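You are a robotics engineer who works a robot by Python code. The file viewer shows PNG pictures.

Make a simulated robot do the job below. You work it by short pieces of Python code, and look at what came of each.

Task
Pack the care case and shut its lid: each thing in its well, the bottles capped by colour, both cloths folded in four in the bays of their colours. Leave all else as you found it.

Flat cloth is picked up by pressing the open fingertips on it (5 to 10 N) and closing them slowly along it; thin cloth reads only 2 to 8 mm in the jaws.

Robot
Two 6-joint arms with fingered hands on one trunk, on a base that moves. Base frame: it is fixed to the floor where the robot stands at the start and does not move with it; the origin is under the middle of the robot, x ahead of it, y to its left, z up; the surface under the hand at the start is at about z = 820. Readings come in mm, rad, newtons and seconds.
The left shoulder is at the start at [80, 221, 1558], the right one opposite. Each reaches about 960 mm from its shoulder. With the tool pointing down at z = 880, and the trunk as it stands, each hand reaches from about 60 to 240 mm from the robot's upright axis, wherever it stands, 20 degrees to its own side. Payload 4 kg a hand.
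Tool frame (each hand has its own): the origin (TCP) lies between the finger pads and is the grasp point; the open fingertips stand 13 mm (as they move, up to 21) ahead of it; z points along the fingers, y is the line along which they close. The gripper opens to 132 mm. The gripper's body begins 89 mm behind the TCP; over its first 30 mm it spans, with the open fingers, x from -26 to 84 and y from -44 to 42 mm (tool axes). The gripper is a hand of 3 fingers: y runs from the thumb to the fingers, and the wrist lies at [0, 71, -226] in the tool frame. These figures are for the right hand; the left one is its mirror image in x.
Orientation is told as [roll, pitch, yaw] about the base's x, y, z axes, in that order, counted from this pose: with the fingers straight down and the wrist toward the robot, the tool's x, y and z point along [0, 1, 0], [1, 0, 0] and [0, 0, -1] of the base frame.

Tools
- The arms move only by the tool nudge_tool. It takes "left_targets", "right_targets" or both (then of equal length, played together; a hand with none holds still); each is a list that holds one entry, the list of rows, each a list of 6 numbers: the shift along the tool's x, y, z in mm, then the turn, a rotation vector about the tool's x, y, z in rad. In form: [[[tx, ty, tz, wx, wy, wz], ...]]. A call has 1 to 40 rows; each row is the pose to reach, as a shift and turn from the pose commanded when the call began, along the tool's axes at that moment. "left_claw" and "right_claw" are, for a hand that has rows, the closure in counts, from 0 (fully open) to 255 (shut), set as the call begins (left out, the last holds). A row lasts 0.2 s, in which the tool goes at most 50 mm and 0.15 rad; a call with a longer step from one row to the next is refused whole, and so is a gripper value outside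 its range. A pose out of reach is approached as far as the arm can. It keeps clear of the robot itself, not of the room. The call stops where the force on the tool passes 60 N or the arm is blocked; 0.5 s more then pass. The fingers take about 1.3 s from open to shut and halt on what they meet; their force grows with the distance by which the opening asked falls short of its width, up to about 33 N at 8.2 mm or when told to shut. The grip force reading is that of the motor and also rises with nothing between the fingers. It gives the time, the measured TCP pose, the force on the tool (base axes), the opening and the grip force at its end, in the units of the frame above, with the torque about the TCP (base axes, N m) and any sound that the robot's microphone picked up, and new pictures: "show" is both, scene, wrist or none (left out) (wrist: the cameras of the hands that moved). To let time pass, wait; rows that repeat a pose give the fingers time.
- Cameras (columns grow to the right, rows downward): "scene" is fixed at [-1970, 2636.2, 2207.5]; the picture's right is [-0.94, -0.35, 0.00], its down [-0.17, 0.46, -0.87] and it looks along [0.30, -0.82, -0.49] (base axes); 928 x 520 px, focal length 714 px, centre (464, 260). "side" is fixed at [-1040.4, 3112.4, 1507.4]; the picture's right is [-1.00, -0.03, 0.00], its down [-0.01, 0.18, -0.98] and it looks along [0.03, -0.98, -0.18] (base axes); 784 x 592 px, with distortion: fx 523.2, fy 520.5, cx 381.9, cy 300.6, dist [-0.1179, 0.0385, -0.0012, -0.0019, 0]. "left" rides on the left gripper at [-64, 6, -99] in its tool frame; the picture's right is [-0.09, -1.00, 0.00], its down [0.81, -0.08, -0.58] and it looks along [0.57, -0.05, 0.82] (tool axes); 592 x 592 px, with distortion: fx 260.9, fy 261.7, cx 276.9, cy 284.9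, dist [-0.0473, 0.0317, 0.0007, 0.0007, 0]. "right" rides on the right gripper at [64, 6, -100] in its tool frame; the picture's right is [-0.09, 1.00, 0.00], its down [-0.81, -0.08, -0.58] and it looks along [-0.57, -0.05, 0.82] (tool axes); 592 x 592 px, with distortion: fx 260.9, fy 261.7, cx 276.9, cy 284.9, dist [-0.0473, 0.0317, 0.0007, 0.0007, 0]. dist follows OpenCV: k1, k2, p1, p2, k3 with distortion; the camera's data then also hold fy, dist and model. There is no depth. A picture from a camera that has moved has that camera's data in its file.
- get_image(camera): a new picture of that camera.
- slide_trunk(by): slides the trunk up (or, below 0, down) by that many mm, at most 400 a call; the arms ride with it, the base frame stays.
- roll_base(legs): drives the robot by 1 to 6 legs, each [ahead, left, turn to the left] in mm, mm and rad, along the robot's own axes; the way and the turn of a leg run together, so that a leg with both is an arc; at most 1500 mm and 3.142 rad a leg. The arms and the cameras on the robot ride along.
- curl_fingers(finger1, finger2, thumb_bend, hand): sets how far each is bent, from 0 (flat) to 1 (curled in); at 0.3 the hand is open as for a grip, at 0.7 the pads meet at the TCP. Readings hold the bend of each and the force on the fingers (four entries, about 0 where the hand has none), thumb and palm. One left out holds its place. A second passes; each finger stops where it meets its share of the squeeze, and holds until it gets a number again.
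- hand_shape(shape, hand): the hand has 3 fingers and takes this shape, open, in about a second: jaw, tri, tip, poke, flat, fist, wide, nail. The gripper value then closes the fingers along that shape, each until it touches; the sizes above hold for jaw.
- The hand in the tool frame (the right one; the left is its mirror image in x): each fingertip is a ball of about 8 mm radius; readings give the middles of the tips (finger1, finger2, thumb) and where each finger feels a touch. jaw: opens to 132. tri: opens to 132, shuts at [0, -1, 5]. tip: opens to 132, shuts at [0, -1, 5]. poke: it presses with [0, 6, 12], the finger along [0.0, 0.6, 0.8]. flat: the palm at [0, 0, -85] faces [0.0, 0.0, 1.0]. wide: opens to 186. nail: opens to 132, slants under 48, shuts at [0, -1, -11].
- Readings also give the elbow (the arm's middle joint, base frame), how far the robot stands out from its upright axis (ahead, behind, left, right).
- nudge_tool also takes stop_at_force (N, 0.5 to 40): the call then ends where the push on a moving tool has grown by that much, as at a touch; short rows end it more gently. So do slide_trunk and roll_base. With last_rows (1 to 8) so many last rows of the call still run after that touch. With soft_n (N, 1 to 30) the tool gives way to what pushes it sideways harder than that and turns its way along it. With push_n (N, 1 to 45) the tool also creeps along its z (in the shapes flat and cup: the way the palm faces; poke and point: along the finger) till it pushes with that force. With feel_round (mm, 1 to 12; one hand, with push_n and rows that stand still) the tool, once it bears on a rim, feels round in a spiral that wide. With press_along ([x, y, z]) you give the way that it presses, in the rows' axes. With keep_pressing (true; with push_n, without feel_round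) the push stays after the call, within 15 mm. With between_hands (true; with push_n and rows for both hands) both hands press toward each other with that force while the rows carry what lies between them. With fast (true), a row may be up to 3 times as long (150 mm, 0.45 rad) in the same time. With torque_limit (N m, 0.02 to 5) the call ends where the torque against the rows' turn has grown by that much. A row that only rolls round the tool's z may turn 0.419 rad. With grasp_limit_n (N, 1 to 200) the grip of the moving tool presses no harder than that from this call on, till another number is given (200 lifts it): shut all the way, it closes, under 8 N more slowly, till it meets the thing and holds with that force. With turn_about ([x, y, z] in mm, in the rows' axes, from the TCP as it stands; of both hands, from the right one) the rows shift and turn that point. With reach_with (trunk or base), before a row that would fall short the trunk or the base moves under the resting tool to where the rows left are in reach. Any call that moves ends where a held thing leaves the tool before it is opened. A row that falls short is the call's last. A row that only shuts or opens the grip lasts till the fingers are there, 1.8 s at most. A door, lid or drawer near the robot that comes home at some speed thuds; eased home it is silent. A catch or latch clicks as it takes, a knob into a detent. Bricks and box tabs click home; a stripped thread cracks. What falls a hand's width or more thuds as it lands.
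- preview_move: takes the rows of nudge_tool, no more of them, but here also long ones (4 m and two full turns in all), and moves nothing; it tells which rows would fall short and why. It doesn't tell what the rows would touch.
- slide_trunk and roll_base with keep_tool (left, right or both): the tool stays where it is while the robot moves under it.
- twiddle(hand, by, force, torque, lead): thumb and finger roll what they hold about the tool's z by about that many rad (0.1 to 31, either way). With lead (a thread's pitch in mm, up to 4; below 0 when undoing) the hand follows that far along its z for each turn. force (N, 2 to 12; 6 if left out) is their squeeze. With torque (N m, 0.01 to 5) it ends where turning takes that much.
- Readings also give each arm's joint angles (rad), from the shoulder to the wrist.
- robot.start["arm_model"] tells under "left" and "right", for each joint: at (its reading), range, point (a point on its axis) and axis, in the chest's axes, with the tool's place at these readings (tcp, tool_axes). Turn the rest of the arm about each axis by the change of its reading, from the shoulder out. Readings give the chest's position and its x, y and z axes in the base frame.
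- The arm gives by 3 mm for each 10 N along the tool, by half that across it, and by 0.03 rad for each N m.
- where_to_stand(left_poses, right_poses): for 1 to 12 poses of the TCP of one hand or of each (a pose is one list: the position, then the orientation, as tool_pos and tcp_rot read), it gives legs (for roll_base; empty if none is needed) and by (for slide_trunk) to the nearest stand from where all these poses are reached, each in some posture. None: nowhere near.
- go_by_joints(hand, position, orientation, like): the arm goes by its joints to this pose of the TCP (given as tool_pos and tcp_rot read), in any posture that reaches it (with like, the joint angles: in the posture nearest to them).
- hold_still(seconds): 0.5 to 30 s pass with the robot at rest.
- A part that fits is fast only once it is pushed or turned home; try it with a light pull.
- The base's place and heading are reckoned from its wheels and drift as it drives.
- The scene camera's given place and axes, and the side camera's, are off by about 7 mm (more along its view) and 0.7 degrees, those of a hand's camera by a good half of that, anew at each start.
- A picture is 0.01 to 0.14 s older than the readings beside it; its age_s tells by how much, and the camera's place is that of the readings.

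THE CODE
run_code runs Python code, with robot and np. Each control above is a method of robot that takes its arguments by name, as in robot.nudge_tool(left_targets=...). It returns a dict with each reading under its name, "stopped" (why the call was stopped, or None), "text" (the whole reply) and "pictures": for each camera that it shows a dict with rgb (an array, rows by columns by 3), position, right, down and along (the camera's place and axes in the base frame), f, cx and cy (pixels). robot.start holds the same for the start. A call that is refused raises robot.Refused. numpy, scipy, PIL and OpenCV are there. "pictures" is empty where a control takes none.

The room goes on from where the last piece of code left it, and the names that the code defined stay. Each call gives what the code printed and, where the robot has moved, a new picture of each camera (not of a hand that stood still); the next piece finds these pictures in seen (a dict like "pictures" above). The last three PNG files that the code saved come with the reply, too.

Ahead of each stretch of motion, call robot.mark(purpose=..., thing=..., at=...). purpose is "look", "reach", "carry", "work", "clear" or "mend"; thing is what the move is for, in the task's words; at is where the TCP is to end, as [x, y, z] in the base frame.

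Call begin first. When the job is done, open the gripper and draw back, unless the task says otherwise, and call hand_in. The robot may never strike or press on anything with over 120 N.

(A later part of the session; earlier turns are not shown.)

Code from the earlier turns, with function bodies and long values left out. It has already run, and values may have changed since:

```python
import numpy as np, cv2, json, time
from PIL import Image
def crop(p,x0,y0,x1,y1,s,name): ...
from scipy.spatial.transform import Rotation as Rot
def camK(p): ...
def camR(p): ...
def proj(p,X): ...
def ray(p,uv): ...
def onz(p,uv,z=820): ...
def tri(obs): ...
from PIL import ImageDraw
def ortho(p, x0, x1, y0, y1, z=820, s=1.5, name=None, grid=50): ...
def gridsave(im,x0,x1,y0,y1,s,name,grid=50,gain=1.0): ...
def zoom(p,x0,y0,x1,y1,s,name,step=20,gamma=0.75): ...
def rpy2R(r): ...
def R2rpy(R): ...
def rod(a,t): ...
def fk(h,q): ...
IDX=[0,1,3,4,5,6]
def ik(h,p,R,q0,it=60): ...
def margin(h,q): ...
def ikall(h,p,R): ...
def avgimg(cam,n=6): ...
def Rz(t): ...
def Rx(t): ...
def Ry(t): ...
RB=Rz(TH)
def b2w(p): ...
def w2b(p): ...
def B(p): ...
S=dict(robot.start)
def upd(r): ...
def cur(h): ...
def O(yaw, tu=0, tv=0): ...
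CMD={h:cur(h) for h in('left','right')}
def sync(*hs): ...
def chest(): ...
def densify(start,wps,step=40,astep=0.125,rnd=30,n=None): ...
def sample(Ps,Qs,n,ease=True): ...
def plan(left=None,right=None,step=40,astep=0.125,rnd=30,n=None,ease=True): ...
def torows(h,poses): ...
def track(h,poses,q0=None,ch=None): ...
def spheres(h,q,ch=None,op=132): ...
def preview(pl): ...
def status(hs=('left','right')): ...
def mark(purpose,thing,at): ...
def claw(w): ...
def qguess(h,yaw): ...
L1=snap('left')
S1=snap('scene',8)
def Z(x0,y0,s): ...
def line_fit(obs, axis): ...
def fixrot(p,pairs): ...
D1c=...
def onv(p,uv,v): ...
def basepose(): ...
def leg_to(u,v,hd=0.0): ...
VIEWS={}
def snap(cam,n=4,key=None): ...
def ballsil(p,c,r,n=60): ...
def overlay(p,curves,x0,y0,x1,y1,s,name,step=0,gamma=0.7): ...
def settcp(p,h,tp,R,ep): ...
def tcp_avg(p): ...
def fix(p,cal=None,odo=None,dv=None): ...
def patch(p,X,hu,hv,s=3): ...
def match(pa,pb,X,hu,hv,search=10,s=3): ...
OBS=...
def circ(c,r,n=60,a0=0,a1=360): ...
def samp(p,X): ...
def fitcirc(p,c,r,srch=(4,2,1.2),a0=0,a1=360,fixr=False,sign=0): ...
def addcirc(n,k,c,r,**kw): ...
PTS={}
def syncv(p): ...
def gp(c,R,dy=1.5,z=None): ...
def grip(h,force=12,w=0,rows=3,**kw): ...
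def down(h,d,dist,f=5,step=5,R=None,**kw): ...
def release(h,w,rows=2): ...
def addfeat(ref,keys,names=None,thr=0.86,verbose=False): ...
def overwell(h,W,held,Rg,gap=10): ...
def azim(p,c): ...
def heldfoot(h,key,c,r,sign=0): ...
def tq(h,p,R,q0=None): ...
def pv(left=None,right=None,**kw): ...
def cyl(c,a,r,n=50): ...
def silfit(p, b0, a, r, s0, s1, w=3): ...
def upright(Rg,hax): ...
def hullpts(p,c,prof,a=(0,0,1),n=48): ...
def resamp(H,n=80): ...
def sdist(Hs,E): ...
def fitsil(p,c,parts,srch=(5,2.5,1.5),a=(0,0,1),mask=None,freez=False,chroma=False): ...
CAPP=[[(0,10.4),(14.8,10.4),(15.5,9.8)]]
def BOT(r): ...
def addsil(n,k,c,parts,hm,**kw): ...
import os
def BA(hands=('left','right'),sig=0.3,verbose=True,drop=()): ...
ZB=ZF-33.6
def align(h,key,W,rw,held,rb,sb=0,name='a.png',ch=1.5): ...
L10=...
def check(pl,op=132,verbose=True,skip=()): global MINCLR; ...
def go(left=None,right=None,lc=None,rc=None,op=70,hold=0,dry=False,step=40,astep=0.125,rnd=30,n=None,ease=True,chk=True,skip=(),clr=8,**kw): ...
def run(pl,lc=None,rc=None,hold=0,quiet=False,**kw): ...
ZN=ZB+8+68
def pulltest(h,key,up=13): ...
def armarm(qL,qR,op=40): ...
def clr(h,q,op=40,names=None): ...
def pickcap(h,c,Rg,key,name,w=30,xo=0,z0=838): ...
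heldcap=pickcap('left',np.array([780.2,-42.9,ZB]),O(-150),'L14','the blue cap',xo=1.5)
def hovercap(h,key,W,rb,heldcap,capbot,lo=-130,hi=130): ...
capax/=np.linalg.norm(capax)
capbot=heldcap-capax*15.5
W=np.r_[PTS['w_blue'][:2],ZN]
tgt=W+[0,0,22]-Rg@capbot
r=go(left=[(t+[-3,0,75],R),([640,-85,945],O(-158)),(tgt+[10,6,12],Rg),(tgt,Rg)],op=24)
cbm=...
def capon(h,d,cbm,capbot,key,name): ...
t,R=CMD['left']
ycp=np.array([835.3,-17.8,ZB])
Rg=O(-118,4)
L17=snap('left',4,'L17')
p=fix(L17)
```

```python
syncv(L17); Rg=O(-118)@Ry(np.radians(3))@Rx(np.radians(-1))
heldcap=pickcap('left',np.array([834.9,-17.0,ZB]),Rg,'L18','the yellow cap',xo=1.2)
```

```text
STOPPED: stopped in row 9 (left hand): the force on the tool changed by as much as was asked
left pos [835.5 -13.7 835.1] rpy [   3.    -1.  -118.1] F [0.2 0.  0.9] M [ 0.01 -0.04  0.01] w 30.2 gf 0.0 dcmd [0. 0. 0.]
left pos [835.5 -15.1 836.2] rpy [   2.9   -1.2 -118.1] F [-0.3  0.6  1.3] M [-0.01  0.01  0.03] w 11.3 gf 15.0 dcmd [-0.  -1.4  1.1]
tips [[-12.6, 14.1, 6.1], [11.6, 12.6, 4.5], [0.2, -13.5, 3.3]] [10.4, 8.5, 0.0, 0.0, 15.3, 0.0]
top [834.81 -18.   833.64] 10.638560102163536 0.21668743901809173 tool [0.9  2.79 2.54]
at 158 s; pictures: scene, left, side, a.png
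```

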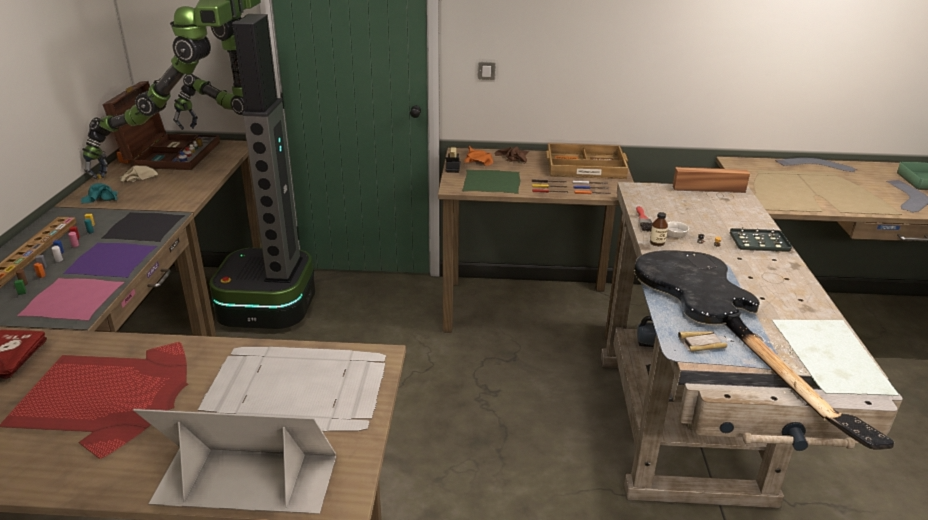

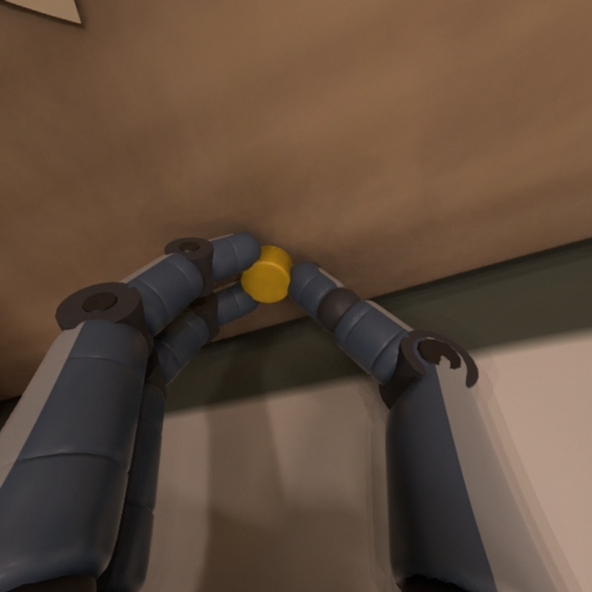

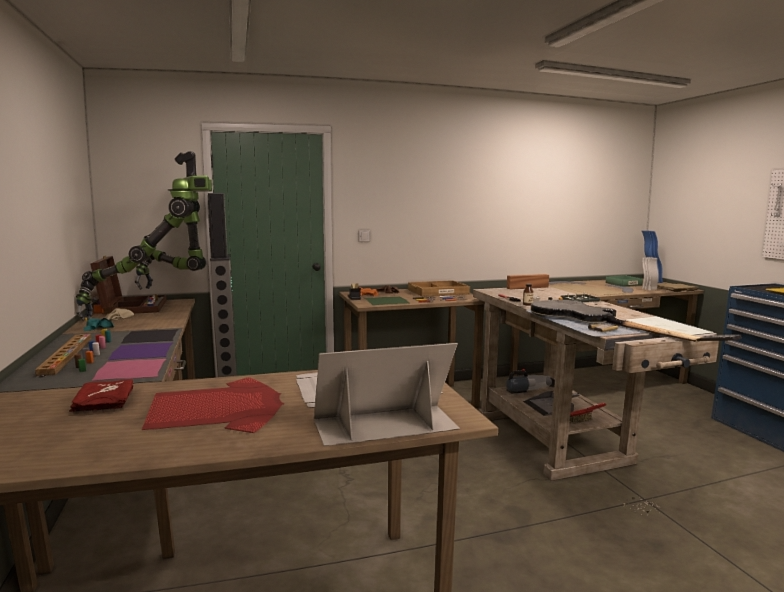

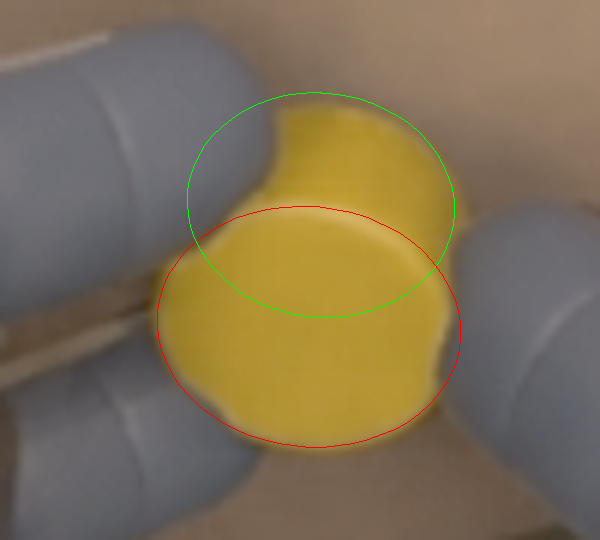

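```python
mark('mend','the yellow cap',CMD['left'][0]-[0,0,3])
t,R=CMD['left']; Rg=O(-118)@Ry(np.radians(1.5))@Rx(np.radians(-1))
run({'left':[(t,Rg),(t-[0,0,1.5],Rg),(t-[0,0,3],Rg)]},lc=claw(24))
t,R=CMD['left']
run({'left':[(t,R)]*4},lc=255,grasp_limit_n=14,push_n=4); print(S['left_fingertips'],S['left_finger forces'],S.get('left_touch'))
q=snap('left',4,'L19'); p=fix(q); t,R=p['tcpc']; syncv(q)
c0=t+R@np.array([0.8,1.8,0]); c0[2]=ZB+15.5
ct,rr,e=fitcirc(p,c0,10.3,srch=(2.5,1)); heldcap=R.T@(ct-t); print(ct,rr,e,heldcap)
u,v=proj(p,ct)[0].astype(int); overlay(p,[proj(p,circ(ct,rr)),proj(p,circ([ct[0],ct[1],ZB],10.4))],u-50,v-55,u+50,v+35,6,'a.png',gamma=0.55)
```

```text
left pos [835.4 -14.8 834.7] rpy [   1.7   -1.1 -118.1] F [ 0.3 -0.8  6.1] M [0.1  0.03 0.  ] w 24.9 gf 0.1 dcmd [0.2 0.2 1.6]
left pos [835.4 -14.3 834.8] rpy [   1.6   -1.  -118. ] F [0.1 0.1 1.9] M [ 0.01  0.05 -0.02] w 12.9 gf 13.6 dcmd [0.1 0.7 1.7]
[[-12.1, 13.5, 5.0], [11.6, 11.2, 4.6], [-0.1, -14.2, 1.8]] [9.9, 6.1, 0.0, 0.1, 14.4, 0.0] [[-8.8, 9.6, 5.3], [6.8, 8.2, 3.7], [-2.0, -8.7, 4.4]]
[834.03 -15.47 833.64] 10.499070151710441 0.11936314701930051 [-1.    1.4   1.86]
at 161 s; pictures: scene, side, a.png
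```

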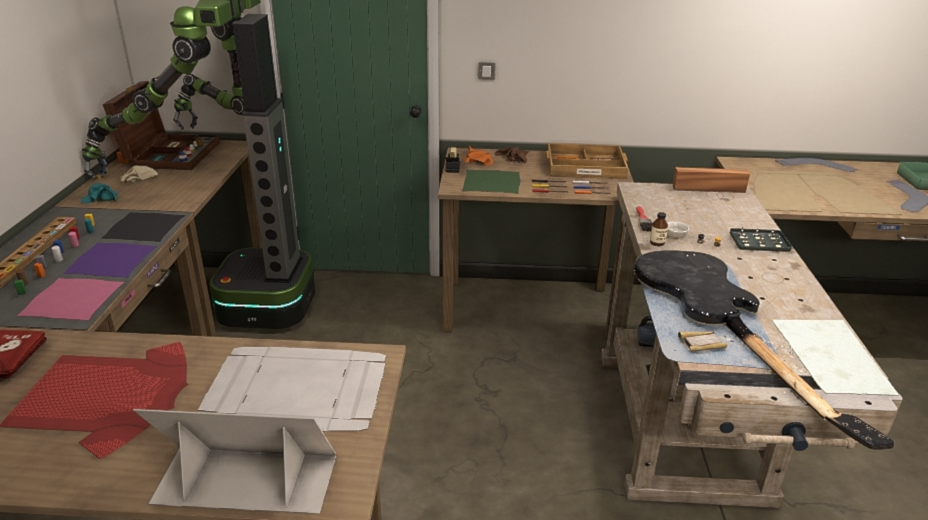

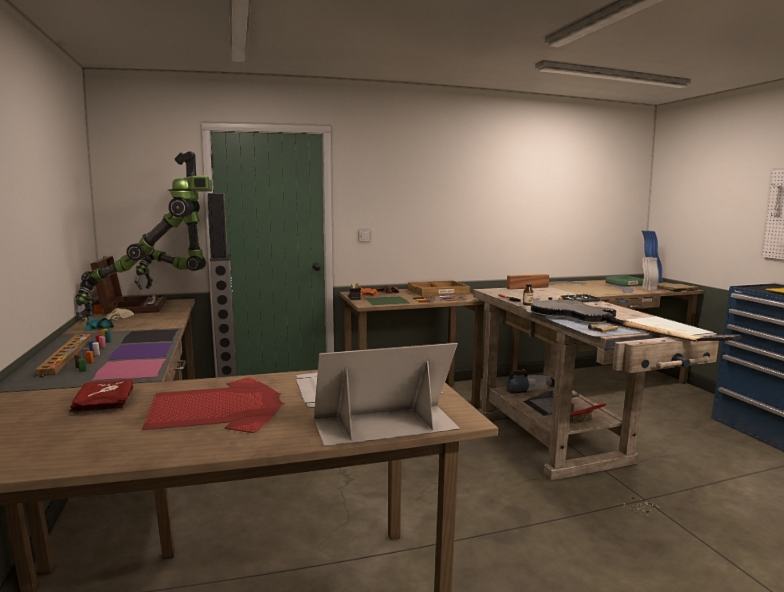

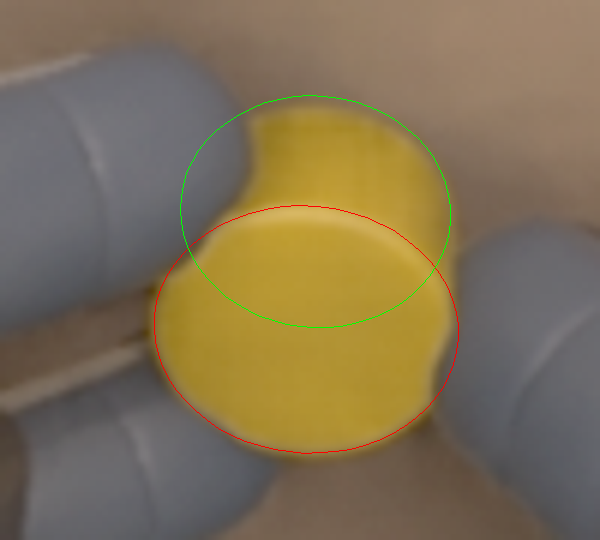

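```python
capax=R.T@np.array([0,0,1.])+[0,0.025,0]; capax/=np.linalg.norm(capax); capbot=heldcap-capax*15.5
t,R=CMD['left']; W=np.r_[PTS['w_yel'][:2],ZN]; Rg=upright(O(165),capax); tgt=W+[0,0,22]-Rg@capbot
mark('carry','the yellow cap',tgt)
r=go(left=[(t+[-6,0,40],R),(t+[-40,5,90],O(-130,2)),([640,-70,945],O(-165)),([540,-240,950],O(172)),(tgt+[8,8,14],Rg),(tgt,Rg)],op=24,clr=4)
if r and not r['stopped']: cbm,R=hovercap('left','L20',W,13,heldcap,capbot)
```

```text
left 18 rows; ikerr 0.000 margin 0.51 dq 0.29 qend [-1.04  0.05  1.79 -0.44 -1.35 -2.36] {'bench': (23, 'fing', 0), 'backwall': (1, 'body', 0), 'lid2': (25, 'wrist', 0), 'lid3': (25, 'wrist', 0)}
 arm-arm (62, 'wrist', 'fore', 17)
NOT RUN: clearance 0.5008764817763449
at 161 s; pictures: none, as the robot has not moved
```

```python
r=go(left=[(t+[-6,0,40],R),(t+[-40,5,90],O(-130,2)),([640,-70,945],O(-165)),([540,-240,950],O(172)),(tgt+[8,8,14],Rg),(tgt,Rg)],op=24,clr=-2)
if r and not r['stopped']: cbm,R=hovercap('left','L20',W,13,heldcap,capbot)
```

```text
left 18 rows; ikerr 0.000 margin 0.51 dq 0.29 qend [-1.04  0.05  1.79 -0.44 -1.35 -2.36] {'bench': (23, 'fing', 0), 'backwall': (1, 'body', 0), 'lid2': (25, 'wrist', 0), 'lid3': (25, 'wrist', 0)}
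 arm-arm (62, 'wrist', 'fore', 17)
left pos [ 483.9 -312.4  931.3] rpy [  1.5  -2.5 165.1] F [-0.9 -0.   1.1] M [ 0.02 -0.02  0.02] w 12.3 gf 9.9 dcmd [-0.7 -0.2 -2.2]
shoulder fit [-0.48 -0.28] 0.15 cap bottom - neck [-0.72 -0.38 20.23]
at 165 s; pictures: scene, left, side, a.png
```

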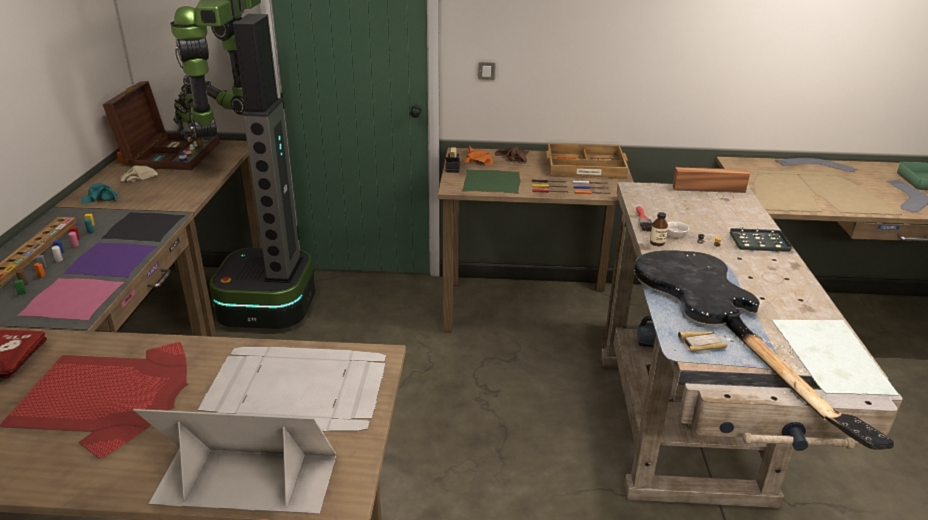

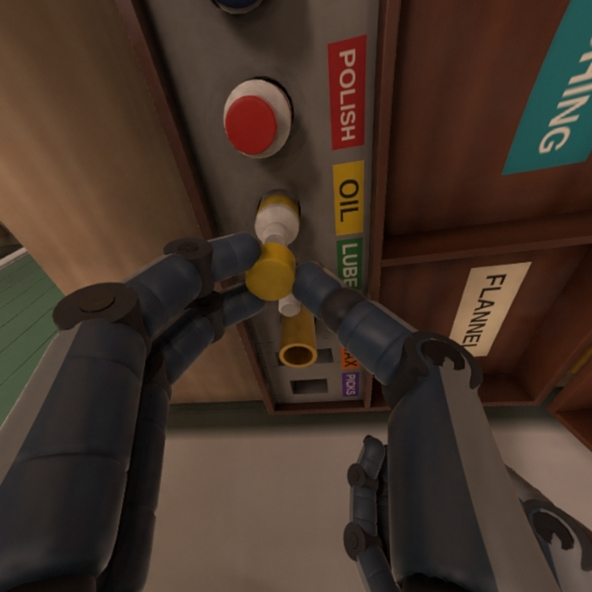

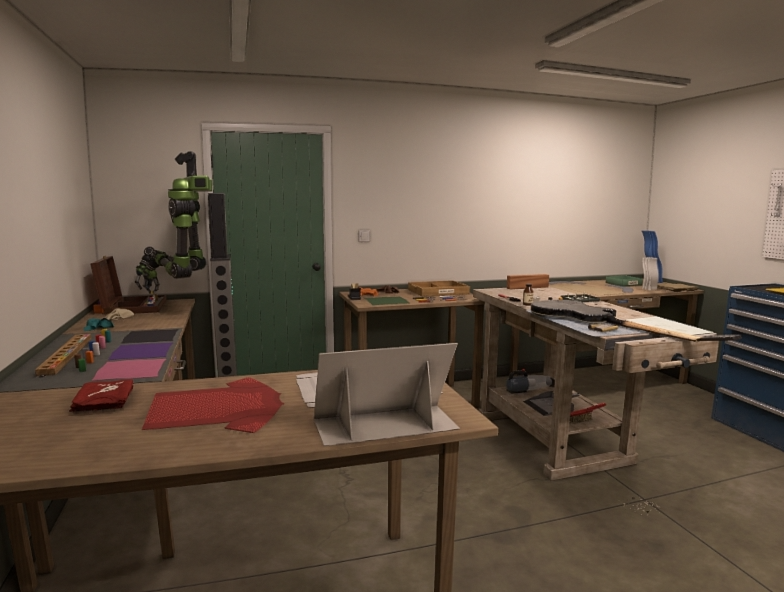

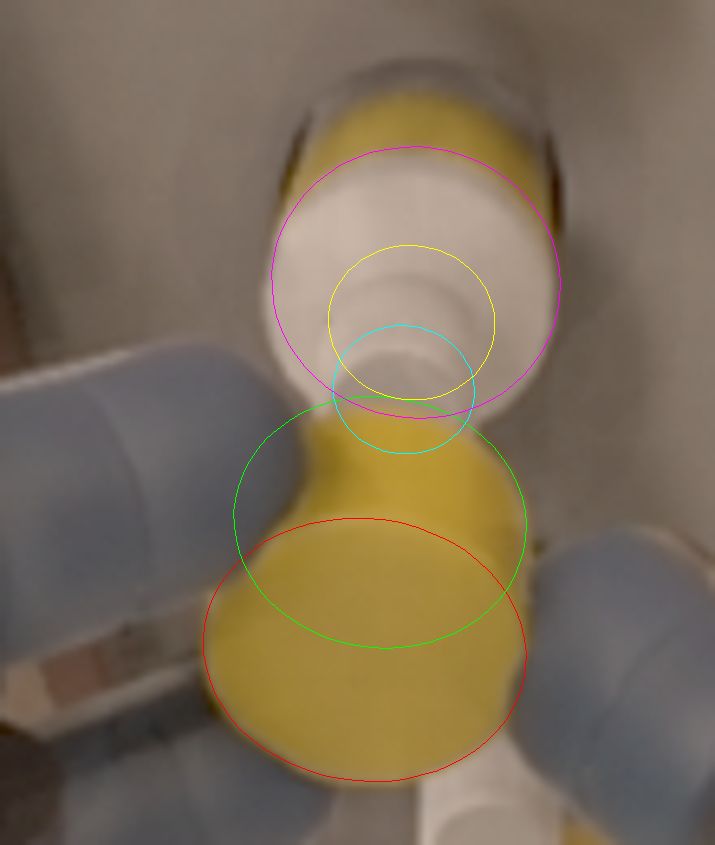

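```python
p=fix(VIEWS['L20']); W2=onz(p,proj(p,W)[0]+[-1,3.7],ZN); d=np.r_[(W2-(cbm+R[:,0]*0.4))[:2],0]; print(W2-W,d)
ok=capon('left',d,cbm,capbot,'L21','the yellow cap')
```

```text
[-0.89 -2.05  0.  ] [-0.07 -1.28  0.  ]
STOPPED: stopped in row 13 (left hand): the force on the tool changed by as much as was asked
left pos [ 483.7 -313.   897.9] rpy [  1.7  -2.6 165.2] F [0.2 0.2 1.1] M [-0.02 -0.    0.01] w 11.0 gf 13.1 dcmd [0. 0. 0.]
depth 13.567795416736203
  > heard: snap
left pos [ 485.1 -315.3  893.9] rpy [  1.6  -2.2 165.1] F [ 0.1 -0.4 17.7] M [ 0.1   0.07 -0.01] w 13.7 gf 22.2 dcmd [ 1.4 -2.3 -4. ]
left pos [ 483.  -312.1  903.8] rpy [  1.5  -2.6 165.2] F [ 0.1  0.5 -1. ] M [-0.02  0.02  0.  ] w 13.4 gf 15.2 dcmd [-2.   3.2 -9.1]
at 171 s; pictures: scene, left, side, a.png
```

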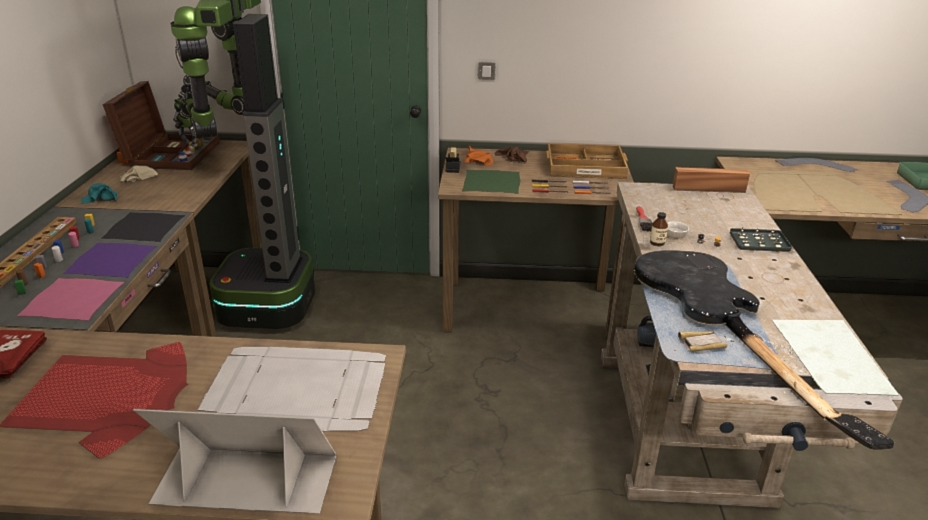

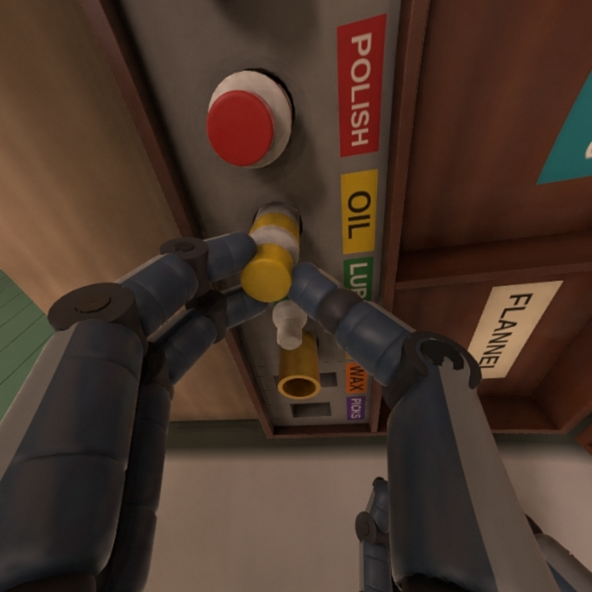

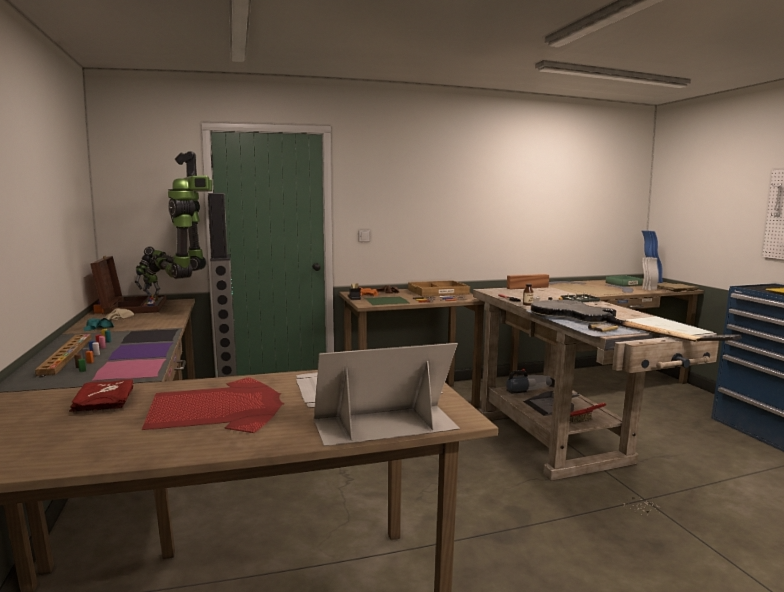

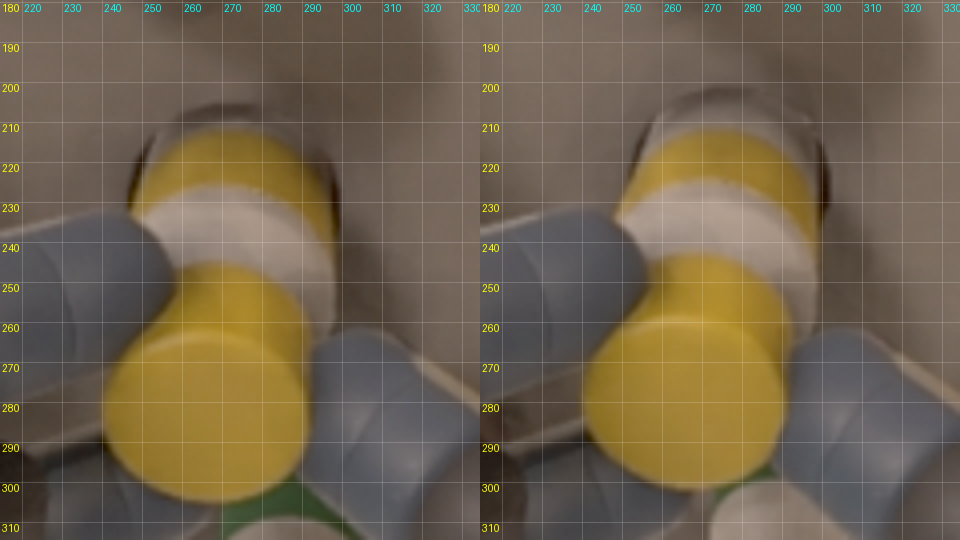

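```python
mark('clear','the yellow cap',CMD['left'][0]+[0,0,45])
down('left',[0,0,0],9,f=3,step=2.5); release('left',32)
def vplane(p,v,u0,u1,z0,z1,s=2.5):
    us=u0+np.arange(int((u1-u0)*s))/s; zs=z1-np.arange(int((z1-z0)*s))/s; Zg,Ug=np.meshgrid(zs,us,indexing='ij')
    uv=proj(p,np.stack([Ug.ravel(),np.full(Ug.size,v),Zg.ravel()],1)).reshape(Ug.shape+(2,)).astype(np.float32)
    im=cv2.remap(p['rgb'],uv[...,0],uv[...,1],cv2.INTER_CUBIC); im=np.clip(255*(im/255.)**0.55,0,255).astype(np.uint8)
    I=Image.fromarray(im); D=ImageDraw.Draw(I,'RGBA')
    for u in range(int(np.ceil(u0/20)*20),u1,20): D.line([((u-u0)*s,0),((u-u0)*s,I.height)],fill=(255,255,255,50)); D.text(((u-u0)*s+2,2),str(u),fill=(0,255,255,255))
    for z in range(int(np.ceil(z0/20)*20),z1,20): D.line([(0,(z1-z)*s),(I.width,(z1-z)*s)],fill=(255,255,255,50)); D.text((2,(z1-z)*s),str(z),fill=(255,255,0,255))
    return np.array(I)
Image.fromarray(np.hstack([vplane(p_,-154.5,690,840,810,1170) for p_ in(fix(L1),fix(L10),D1c)])).save('a.png')
zoom(S1,98,75,160,115,14,'b.png',step=5,gamma=0.6)
```

```text
left pos [ 483.2 -313.3  896.2] rpy [  1.6  -2.5 165.3] F [ 0.9 -0.7  1.3] M [-0.    0.02 -0.02] w 13.4 gf 15.6 dcmd [ 0.3 -0.3  1.1]
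at 174 s; pictures: scene, left, side, a.png, b.png
```

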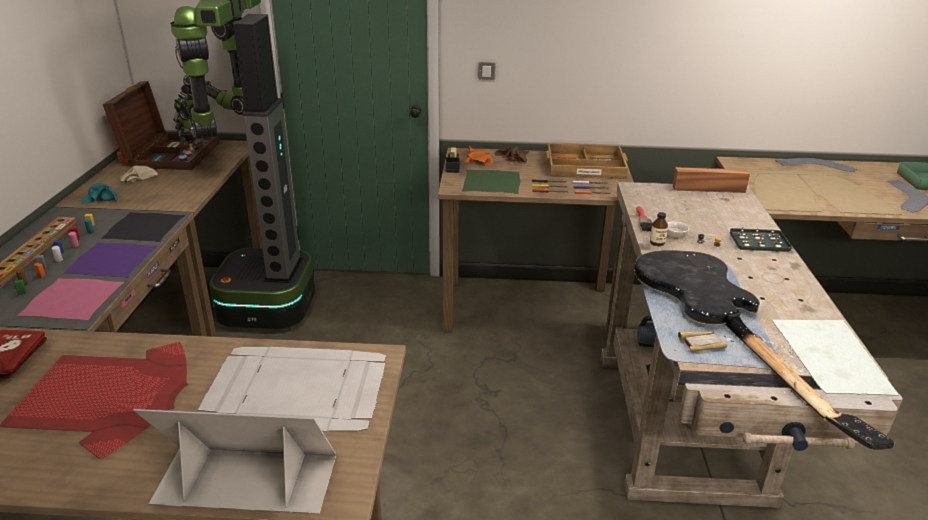

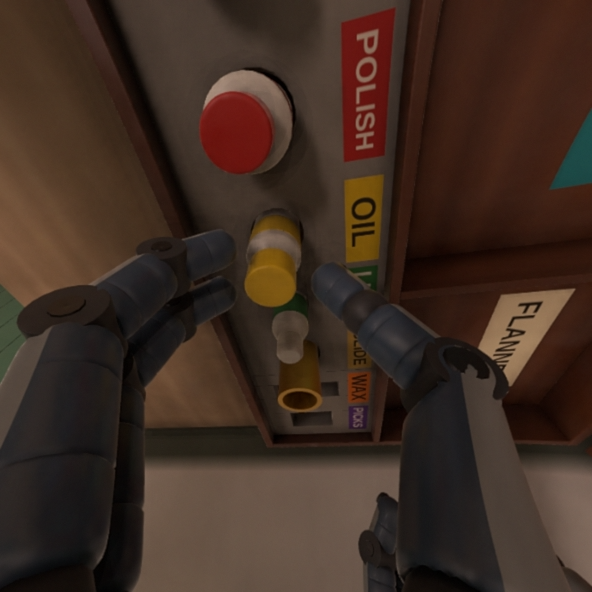

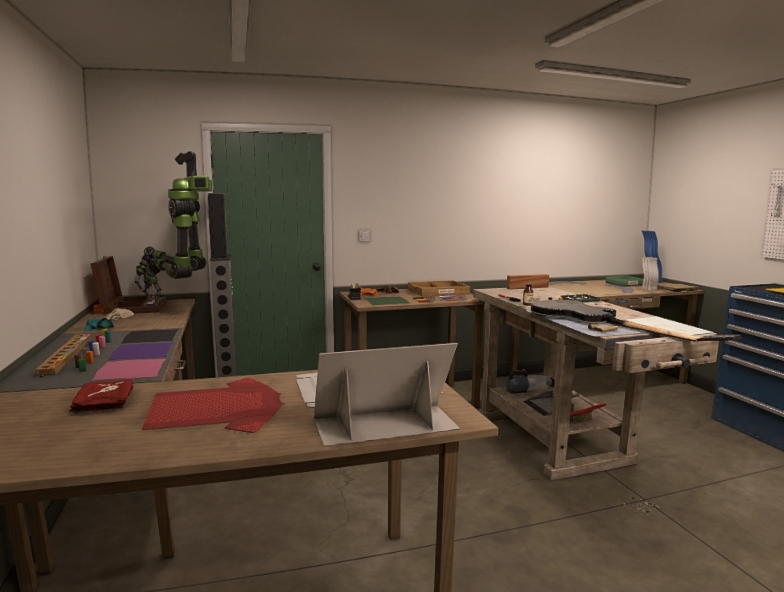

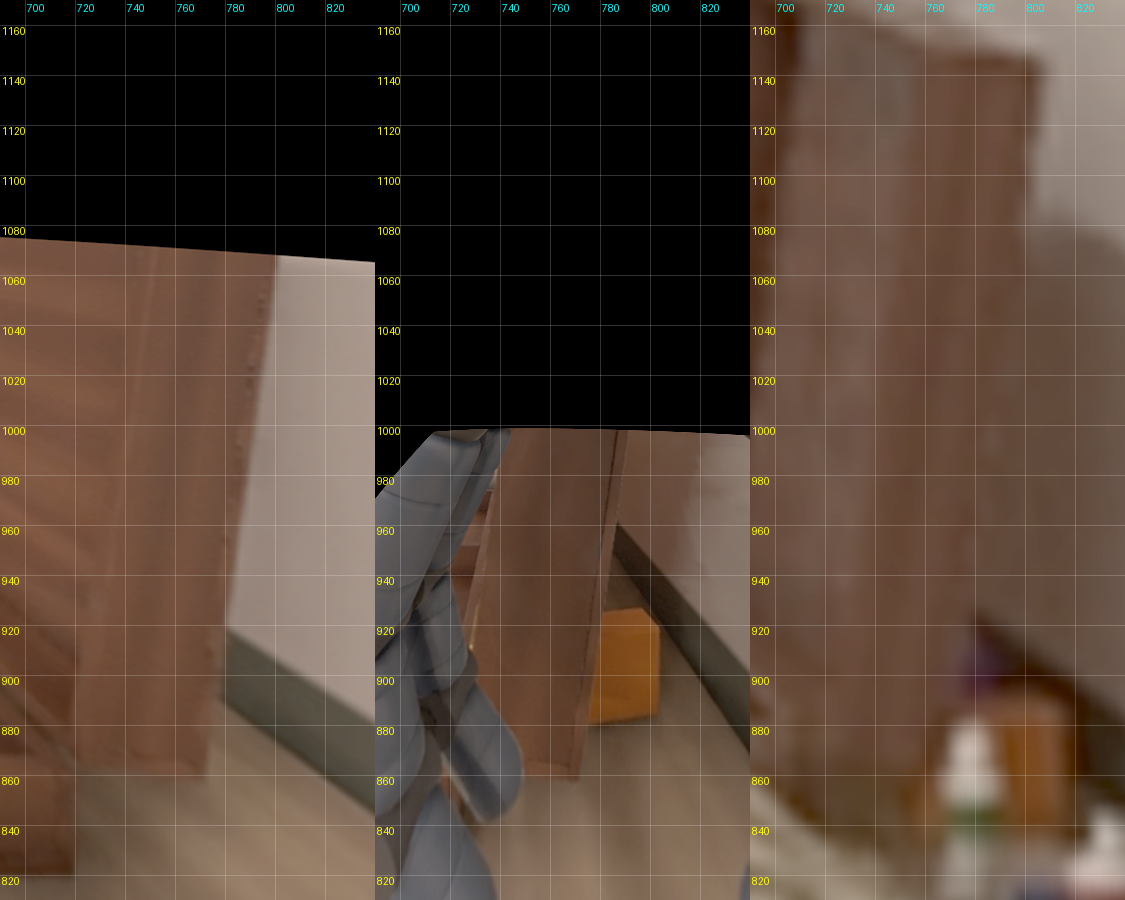

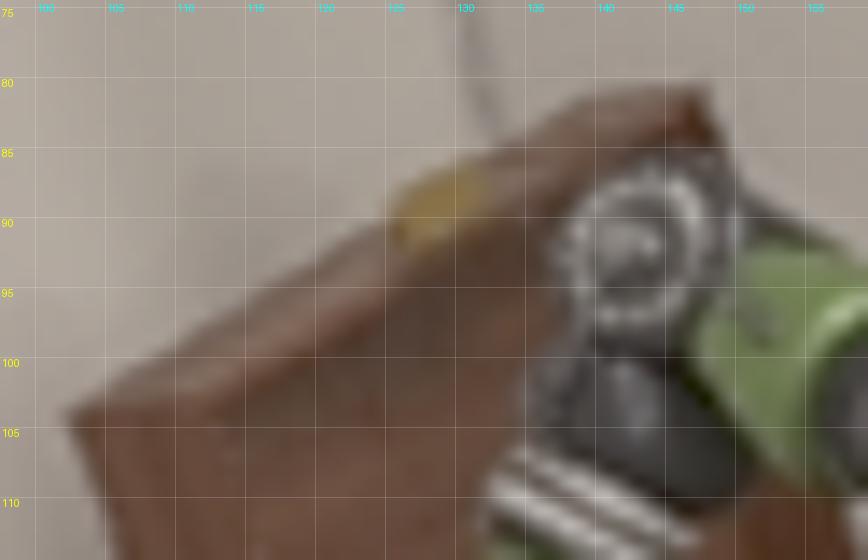

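```python
HG=np.array([721.,0,864]); LD=51; LL=290
def er(f): return np.array([-np.cos(np.radians(f)),0,np.sin(np.radians(f))])
def en(f): return np.array([np.sin(np.radians(f)),0,np.cos(np.radians(f))])
def lidpose(f,s,opt,gam,beta,vv=-158):
    y=opt*en(f); z=np.array([0,-1.,0]); R=np.c_[np.cross(y,z),y,z]
    R=rod(en(f),np.radians(beta))@rod(er(f),np.radians(gam))@R
    return HG+er(f)*s+en(f)*LD/2+[0,vv,0],R
OBS['cloth1']=([560,-125,818],[745,30,862])
res=[]
for opt in(-1,1):
  for gam in(-25,-12,0,12,25):
    for beta in(-45,-30,-15,0,15,30,45):
        p0,Ra=lidpose(98,250,opt,gam,beta); c,Rc=chest()
        w=p0+Ra@[0,71,-226]
        if w[0]>815: continue
        for q0 in ikall('left',Rc.T@(p0-c),Rc.T@Ra):
            tr=track('left',[lidpose(f,250,opt,gam,beta) for f in np.linspace(98,8,13)],q0=q0)
            if max(e for q,e in tr)>0.005: continue
            qs=np.array([q for q,e in tr]); cl=[clr('left',q,op=52,names=('bench','backwall','cloth1')) for q in qs[::3]]
            res.append((opt,gam,beta,round(min(margin('left',q) for q in qs),2),round(np.abs(np.diff(qs,axis=0)).max(),2),min(min(c_.values()) for c_ in cl),qs[0][IDX].round(2).tolist(),qs[-1][IDX].round(2).tolist()))
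for r_ in res:
    if r_[5]>10 and r_[3]>0.1 and r_[4]<0.5: print(r_)
print(S['left_joint angles'])
```

```text
(-1, -12, 0, np.float64(0.18), np.float64(0.22), 24, [0.05, 0.44, 1.11, -1.63, 1.13, 0.13], [0.1, -0.18, 1.24, -1.15, 1.82, -1.86])
(-1, -12, 15, np.float64(0.41), np.float64(0.25), 20, [0.03, 0.46, 1.26, -1.95, 1.2, 0.29], [0.09, -0.34, 1.39, -1.07, 1.6, -1.98])
(-1, -12, 30, np.float64(0.46), np.float64(0.35), 16, [-0.01, 0.5, 1.36, -2.24, 1.32, 0.39], [-0.05, -0.48, 1.5, -0.87, 1.32, -2.21])
[-1.052, 0.04, 0.0, 1.695, -0.456, -1.258, -2.304]
at 174 s; pictures: none, as the robot has not moved
```

```python
def jcheck(h,q0,q1,op=60,n=25,other=None):
    worst={}; zs=[]
    for f in np.linspace(0,1,n):
        q=np.array(q0)*(1-f)+np.array(q1)*f
        for k,v in clr(h,q,op).items(): worst[k]=min(worst.get(k,1e9),v)
        qo=np.array(S[('right' if h=='left' else 'left')+'_joint angles']) if other is None else other
        worst['arm']=min(worst.get('arm',1e9),round(armarm(*((q,qo) if h=='left' else (qo,q)),op=op)))
        c,Rc=chest(); zs.append((c+Rc@fk(h,q)[0]).round(0).tolist())
    return {k:v for k,v in worst.items() if v<90},zs[::4]
LG=dict(s=250,opt=-1,gam=-12,beta=8,vv=-162)
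pg,Rg=lidpose(98,**LG); pre=pg-Rg[:,2]*62
qpre,e=tq('left',pre,Rg,[0.04,0.45,0,1.2,-1.8,1.15,0.2]); print(pre,qpre,e)
for start,Rs in(([520,-240,975],O(172)),([500,-150,990],O(-175)),([483,-313,950],O(165))):
    qs,e=tq('left',start,Rs); print(start,jcheck('left',qs,qpre,op=60))
for pos,R_ in(([370,-370,1010],O(100,25)),([390,-330,1020],O(110,30)),([400,-330,1040],O(100,35))):
    qr,e=tq('right',pos,R_,[-0.2,-0.6,0,2.1,-0.7,-1.2,-1.3]); print(pos,qr,round(e,3),jcheck('right',S['right_joint angles'],qr,op=36,other=qpre))
```

```text
[ 794.98 -101.95 1114.58] [ 0.14  0.51  0.    1.12 -1.79  1.26  0.18] 8.904020689712443e-08
[520, -240, 975] ({'backwall': -11, 'lid1': 16, 'lid2': -11, 'lid3': -25}, [[520.0, -240.0, 975.0], [681.0, -265.0, 1018.0], [799.0, -263.0, 1091.0], [855.0, -254.0, 1149.0], [863.0, -235.0, 1162.0], [838.0, -186.0, 1140.0], [795.0, -102.0, 1115.0]])
[500, -150, 990] ({'backwall': -11, 'lid1': 24, 'lid2': -10, 'lid3': -14}, [[500.0, -150.0, 990.0], [664.0, -180.0, 1026.0], [785.0, -192.0, 1095.0], [845.0, -203.0, 1150.0], [857.0, -205.0, 1161.0], [836.0, -174.0, 1137.0], [795.0, -102.0, 1115.0]])
[483, -313, 950] ({'backwall': -10, 'case': 74, 'lid1': 16, 'lid2': -11, 'lid3': -34, 'arm': 56}, [[483.0, -313.0, 950.0], [647.0, -348.0, 997.0], [771.0, -344.0, 1073.0], [835.0, -319.0, 1134.0], [849.0, -276.0, 1153.0], [832.0, -204.0, 1136.0], [795.0, -102.0, 1115.0]])
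[370, -370, 1010] [-1.17 -0.81  0.    2.54 -0.84 -2.01 -0.72] 0.137 ({'rightwall': -68, 'case': 49}, [[555.0, -468.0, 939.0], [537.0, -443.0, 932.0], [526.0, -410.0, 945.0], [506.0, -368.0, 963.0], [468.0, -332.0, 978.0], [420.0, -324.0, 991.0], [382.0, -348.0, 1012.0]])
[390, -330, 1020] [-1.35 -0.7   0.    2.49 -1.01 -2.01 -0.83] 0.224 ({'rightwall': -66, 'case': 51}, [[555.0, -468.0, 939.0], [548.0, -442.0, 935.0], [548.0, -400.0, 954.0], [533.0, -344.0, 975.0], [495.0, -295.0, 992.0], [444.0, -277.0, 1005.0], [404.0, -292.0, 1025.0]])
[400, -330, 1040] [-1.35 -0.67  0.    2.53 -1.02 -2.01 -0.69] 0.328 ({'rightwall': -59, 'case': 54}, [[555.0, -468.0, 939.0], [549.0, -443.0, 939.0], [551.0, -403.0, 961.0], [540.0, -348.0, 989.0], [507.0, -296.0, 1012.0], [460.0, -270.0, 1031.0], [419.0, -275.0, 1053.0]])
at 174 s; pictures: none, as the robot has not moved
```

```python
def jposes(h,qs,n=None,step=40,astep=0.125):
    # tool poses along a joint-space polyline, offset so that it starts at the present commanded pose
    c,Rc=chest(); qs=[np.array(q,float) for q in qs]; Q=np.vstack([np.linspace(a,b,60,endpoint=False) for a,b in zip(qs[:-1],qs[1:])]+[qs[-1]])
    if len(qs)>2:
        Q2=Q.copy()
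        for i in range(len(Q)):
            k=min(15,i,len(Q)-1-i); Q2[i]=Q[i-k:i+k+1].mean(0)
        Q=Q2
    F=[fk(h,q)[:2] for q in Q]; F=[(c+Rc@p,Rc@R) for p,R in F]; dp=CMD[h][0]-F[0][0]; dR=CMD[h][1]@F[0][1].T; rv=Rot.from_matrix(dR).as_rotvec(); N=len(F)-1
    return [(p+dp*(1-i/N),Rot.from_rotvec(rv*(1-i/N)).as_matrix()@R) for i,(p,R) in enumerate(F)][1:][2::3]+[F[-1]]
q0=np.array(S['right_joint angles'])
for pos,R_ in(([400,-465,990],O(100,12)),([395,-460,975],O(110,10)),([405,-455,1000],O(125,12)),([400,-470,1000],O(120,18))):
    qr,e=tq('right',pos,R_,[0,-0.6,0,2.1,-0.7,-1.2,-1.3]); print(pos,qr,round(e,3),jcheck('right',q0,qr,op=36,other=qpre))
print()
for via,Rs in(([480,-60,985],O(-170)),([430,0,990],O(-160))):
    qs,e=tq('left',via,Rs); print(via,qs,e)
    for v2 in([620,60,1120],[680,40,1130]):
        q2,e=tq('left',v2,Rg,qpre); print('  ',v2,q2,round(e,3),jcheck('left',qs,q2,op=70))
```

```text
[400, -465, 990] [ 0.05 -0.75  0.    2.52 -0.68 -1.42 -1.74] 0.0 ({'rightwall': 27, 'case': 58}, [[555.0, -468.0, 939.0], [560.0, -514.0, 945.0], [572.0, -523.0, 974.0], [572.0, -496.0, 999.0], [544.0, -457.0, 1001.0], [482.0, -440.0, 989.0], [400.0, -465.0, 990.0]])
[395, -460, 975] [ 0.04 -0.78  0.    2.48 -0.66 -1.3  -1.85] 0.0 ({'rightwall': 27, 'case': 57}, [[555.0, -468.0, 939.0], [562.0, -513.0, 942.0], [575.0, -520.0, 971.0], [576.0, -488.0, 994.0], [544.0, -444.0, 993.0], [477.0, -428.0, 976.0], [395.0, -460.0, 975.0]])
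[405, -455, 1000] [ 0.08 -0.83  0.    2.55 -0.57 -1.11 -2.1 ] 0.0 ({'rightwall': 27, 'case': 59}, [[555.0, -468.0, 939.0], [569.0, -515.0, 949.0], [587.0, -518.0, 989.0], [588.0, -478.0, 1020.0], [552.0, -428.0, 1021.0], [483.0, -413.0, 1001.0], [405.0, -455.0, 1000.0]])
[400, -470, 1000] [ 0.26 -0.9   0.    2.55 -0.53 -0.91 -2.09] 0.0 ({'rightwall': 22, 'case': 58}, [[555.0, -468.0, 939.0], [565.0, -524.0, 947.0], [578.0, -539.0, 988.0], [577.0, -507.0, 1023.0], [545.0, -459.0, 1027.0], [480.0, -438.0, 1007.0], [400.0, -470.0, 1000.0]])

[480, -60, 985] [-0.59 -0.39  0.    2.35 -0.46 -1.43 -2.44] 2.6667387117287435e-05
   [620, 60, 1120] [ 0.57  0.18  0.    1.61 -1.74  1.7   0.26] 0.0 ({'backwall': 68, 'lid1': 88, 'lid2': 64, 'lid3': 59}, [[480.0, -60.0, 985.0], [645.0, -62.0, 1039.0], [745.0, -51.0, 1131.0], [773.0, -54.0, 1194.0], [751.0, -53.0, 1192.0], [696.0, -16.0, 1151.0], [620.0, 60.0, 1120.0]])
   [680, 40, 1130] [ 0.47  0.3   0.    1.47 -1.76  1.6   0.26] 0.0 ({'backwall': 43, 'lid1': 75, 'lid2': 48, 'lid3': 40}, [[480.0, -60.0, 985.0], [647.0, -69.0, 1035.0], [756.0, -66.0, 1123.0], [795.0, -74.0, 1186.0], [785.0, -75.0, 1190.0], [742.0, -39.0, 1156.0], [680.0, 40.0, 1130.0]])
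[430, 0, 990] [-0.5  -0.6   0.    2.48 -0.51 -1.4  -2.33] 7.796675407217032e-07
   [620, 60, 1120] [ 0.57  0.18  0.    1.61 -1.74  1.7   0.26] 0.0 ({'lid3': 81}, [[430.0, -0.0, 990.0], [596.0, -11.0, 1035.0], [702.0, -17.0, 1119.0], [740.0, -36.0, 1178.0], [729.0, -45.0, 1179.0], [685.0, -15.0, 1144.0], [620.0, 60.0, 1120.0]])
   [680, 40, 1130] [ 0.47  0.3   0.    1.47 -1.76  1.6   0.26] 0.0 ({'backwall': 69, 'lid2': 82, 'lid3': 56}, [[430.0, -0.0, 990.0], [600.0, -17.0, 1029.0], [714.0, -29.0, 1109.0], [762.0, -52.0, 1168.0], [763.0, -64.0, 1175.0], [731.0, -35.0, 1148.0], [680.0, 40.0, 1130.0]])
at 174 s; pictures: none, as the robot has not moved
```

```python
sync(); t,R=CMD['left']
qr,e=tq('right',[395,-460,975],O(110,10),[0,-0.6,0,2.1,-0.7,-1.2,-1.3])
wr=jposes('right',[S['right_joint angles'],qr])
plL=plan(left=[(t+[0,0,50],R),([480,-60,985],O(-170))])['left']; plR=plan(right=wr,rnd=0,astep=0.135)['right']
n=len(plR); plL=plan(left=[(t+[0,0,50],R),([480,-60,985],O(-170))],n=16)['left']; print(len(plL),n)
N=n+3; pl={'left':plL+[plL[-1]]*(N-len(plL)),'right':[CMD['right']]*3+plR}
check(pl,op=36); print(MINCLR)
r=robot.preview_move(**{h+'_targets':[torows(h,p[:40])] for h,p in pl.items()}); print(r['text'].split('fingertips')[0])
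```

```text
16 37
left 40 rows; ikerr 0.000 margin 0.22 dq 0.05 qend [-0.59 -0.39  2.35 -0.46 -1.43 -2.44] {'case': (30, 'fing', 0)}
right 40 rows; ikerr 0.000 margin 0.08 dq 0.12 qend [ 0.04 -0.78  2.48 -0.66 -1.3  -1.85] {'rightwall': (27, 'wrist', 0)}
 arm-arm (58, 'wrist', 'fore', 0)
27.117938625614897
right hand would fall short: row 29, 30, 31, 32, 33, 34, 35, 36, 37, 38, 39, 40 (row 29: joint 6 at its end (1 is at the shoulder); short by 3.0 mm and 2.007 rad; another posture of the arm reaches the last pose; with reach_with the robot looks for a place from which the rows are in reach)
left
at 174 s; pictures: scene, side
```

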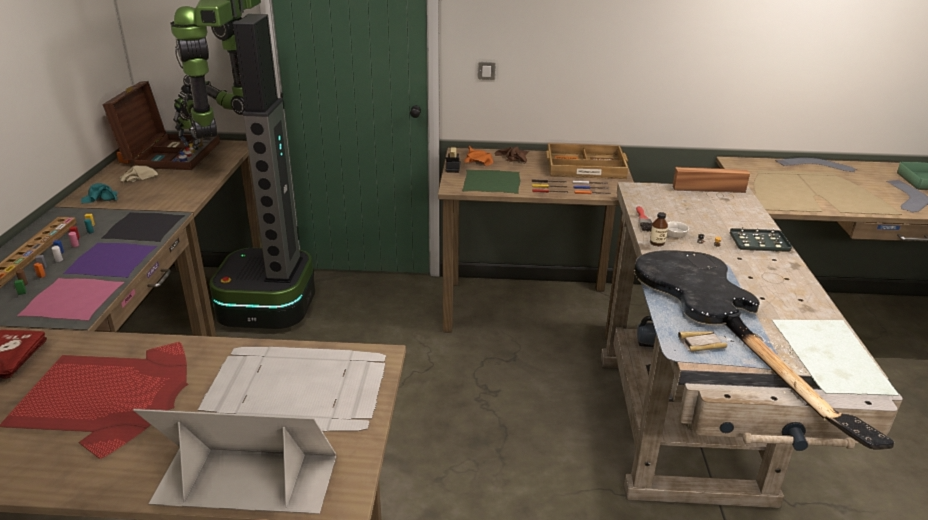

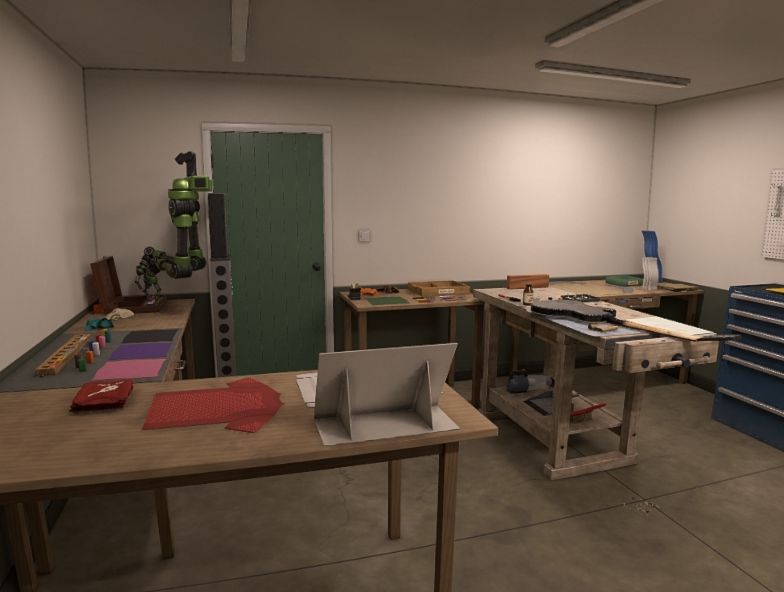

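```python
mark('reach','the lid',[620,60,1120])
r=run({h:p[:22] for h,p in pl.items()},quiet=True)
if not r['stopped']: r=run({'right':pl['right'][22:]},rc=claw(45))
def gbj(h,pos,R,q):
    r=upd(robot.go_by_joints(hand=h,position=[float(x) for x in b2w(pos)],orientation=[float(x) for x in R2rpy(RB@R)],like=[float(x) for x in q])); print('stopped',r['stopped']); CMD[h]=(np.array(pos,float),R); status([h]); print(S[h+'_joint angles']); sync(h); return r
if not r['stopped']:
    q2,e=tq('left',[640,50,1120],Rg,qpre); print(jcheck('left',S['left_joint angles'],q2,op=40))
    gbj('left',[640,50,1120],Rg,q2)
    L22=snap('left',4,'L22')
```

```text
right pos [ 393.8 -461.2  974.9] rpy [ -9.3   3.5 110. ] F [-0.2  0.2 -0.4] M [-0.04  0.    0.02] w 45.0 gf 0.0 dcmd [-1.2 -1.2 -0.1]
({'backwall': 72, 'lid1': 88, 'lid2': 62, 'lid3': 56}, [[478.0, -61.0, 987.0], [642.0, -68.0, 1039.0], [744.0, -62.0, 1128.0], [776.0, -67.0, 1189.0], [759.0, -65.0, 1188.0], [710.0, -28.0, 1149.0], [640.0, 50.0, 1120.0]])
stopped None
left pos [ 640.6   50.  1121. ] rpy [ 83.8  -9.4 167.9] F [0.5 0.7 0.8] M [ 0.01 -0.01 -0.02] w 30.9 gf 0.1 dcmd [0.6 0.  1. ]
[0.527, 0.204, 0.0, 1.587, -1.742, 1.665, 0.264]
at 188 s; pictures: scene, right, left, side
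```

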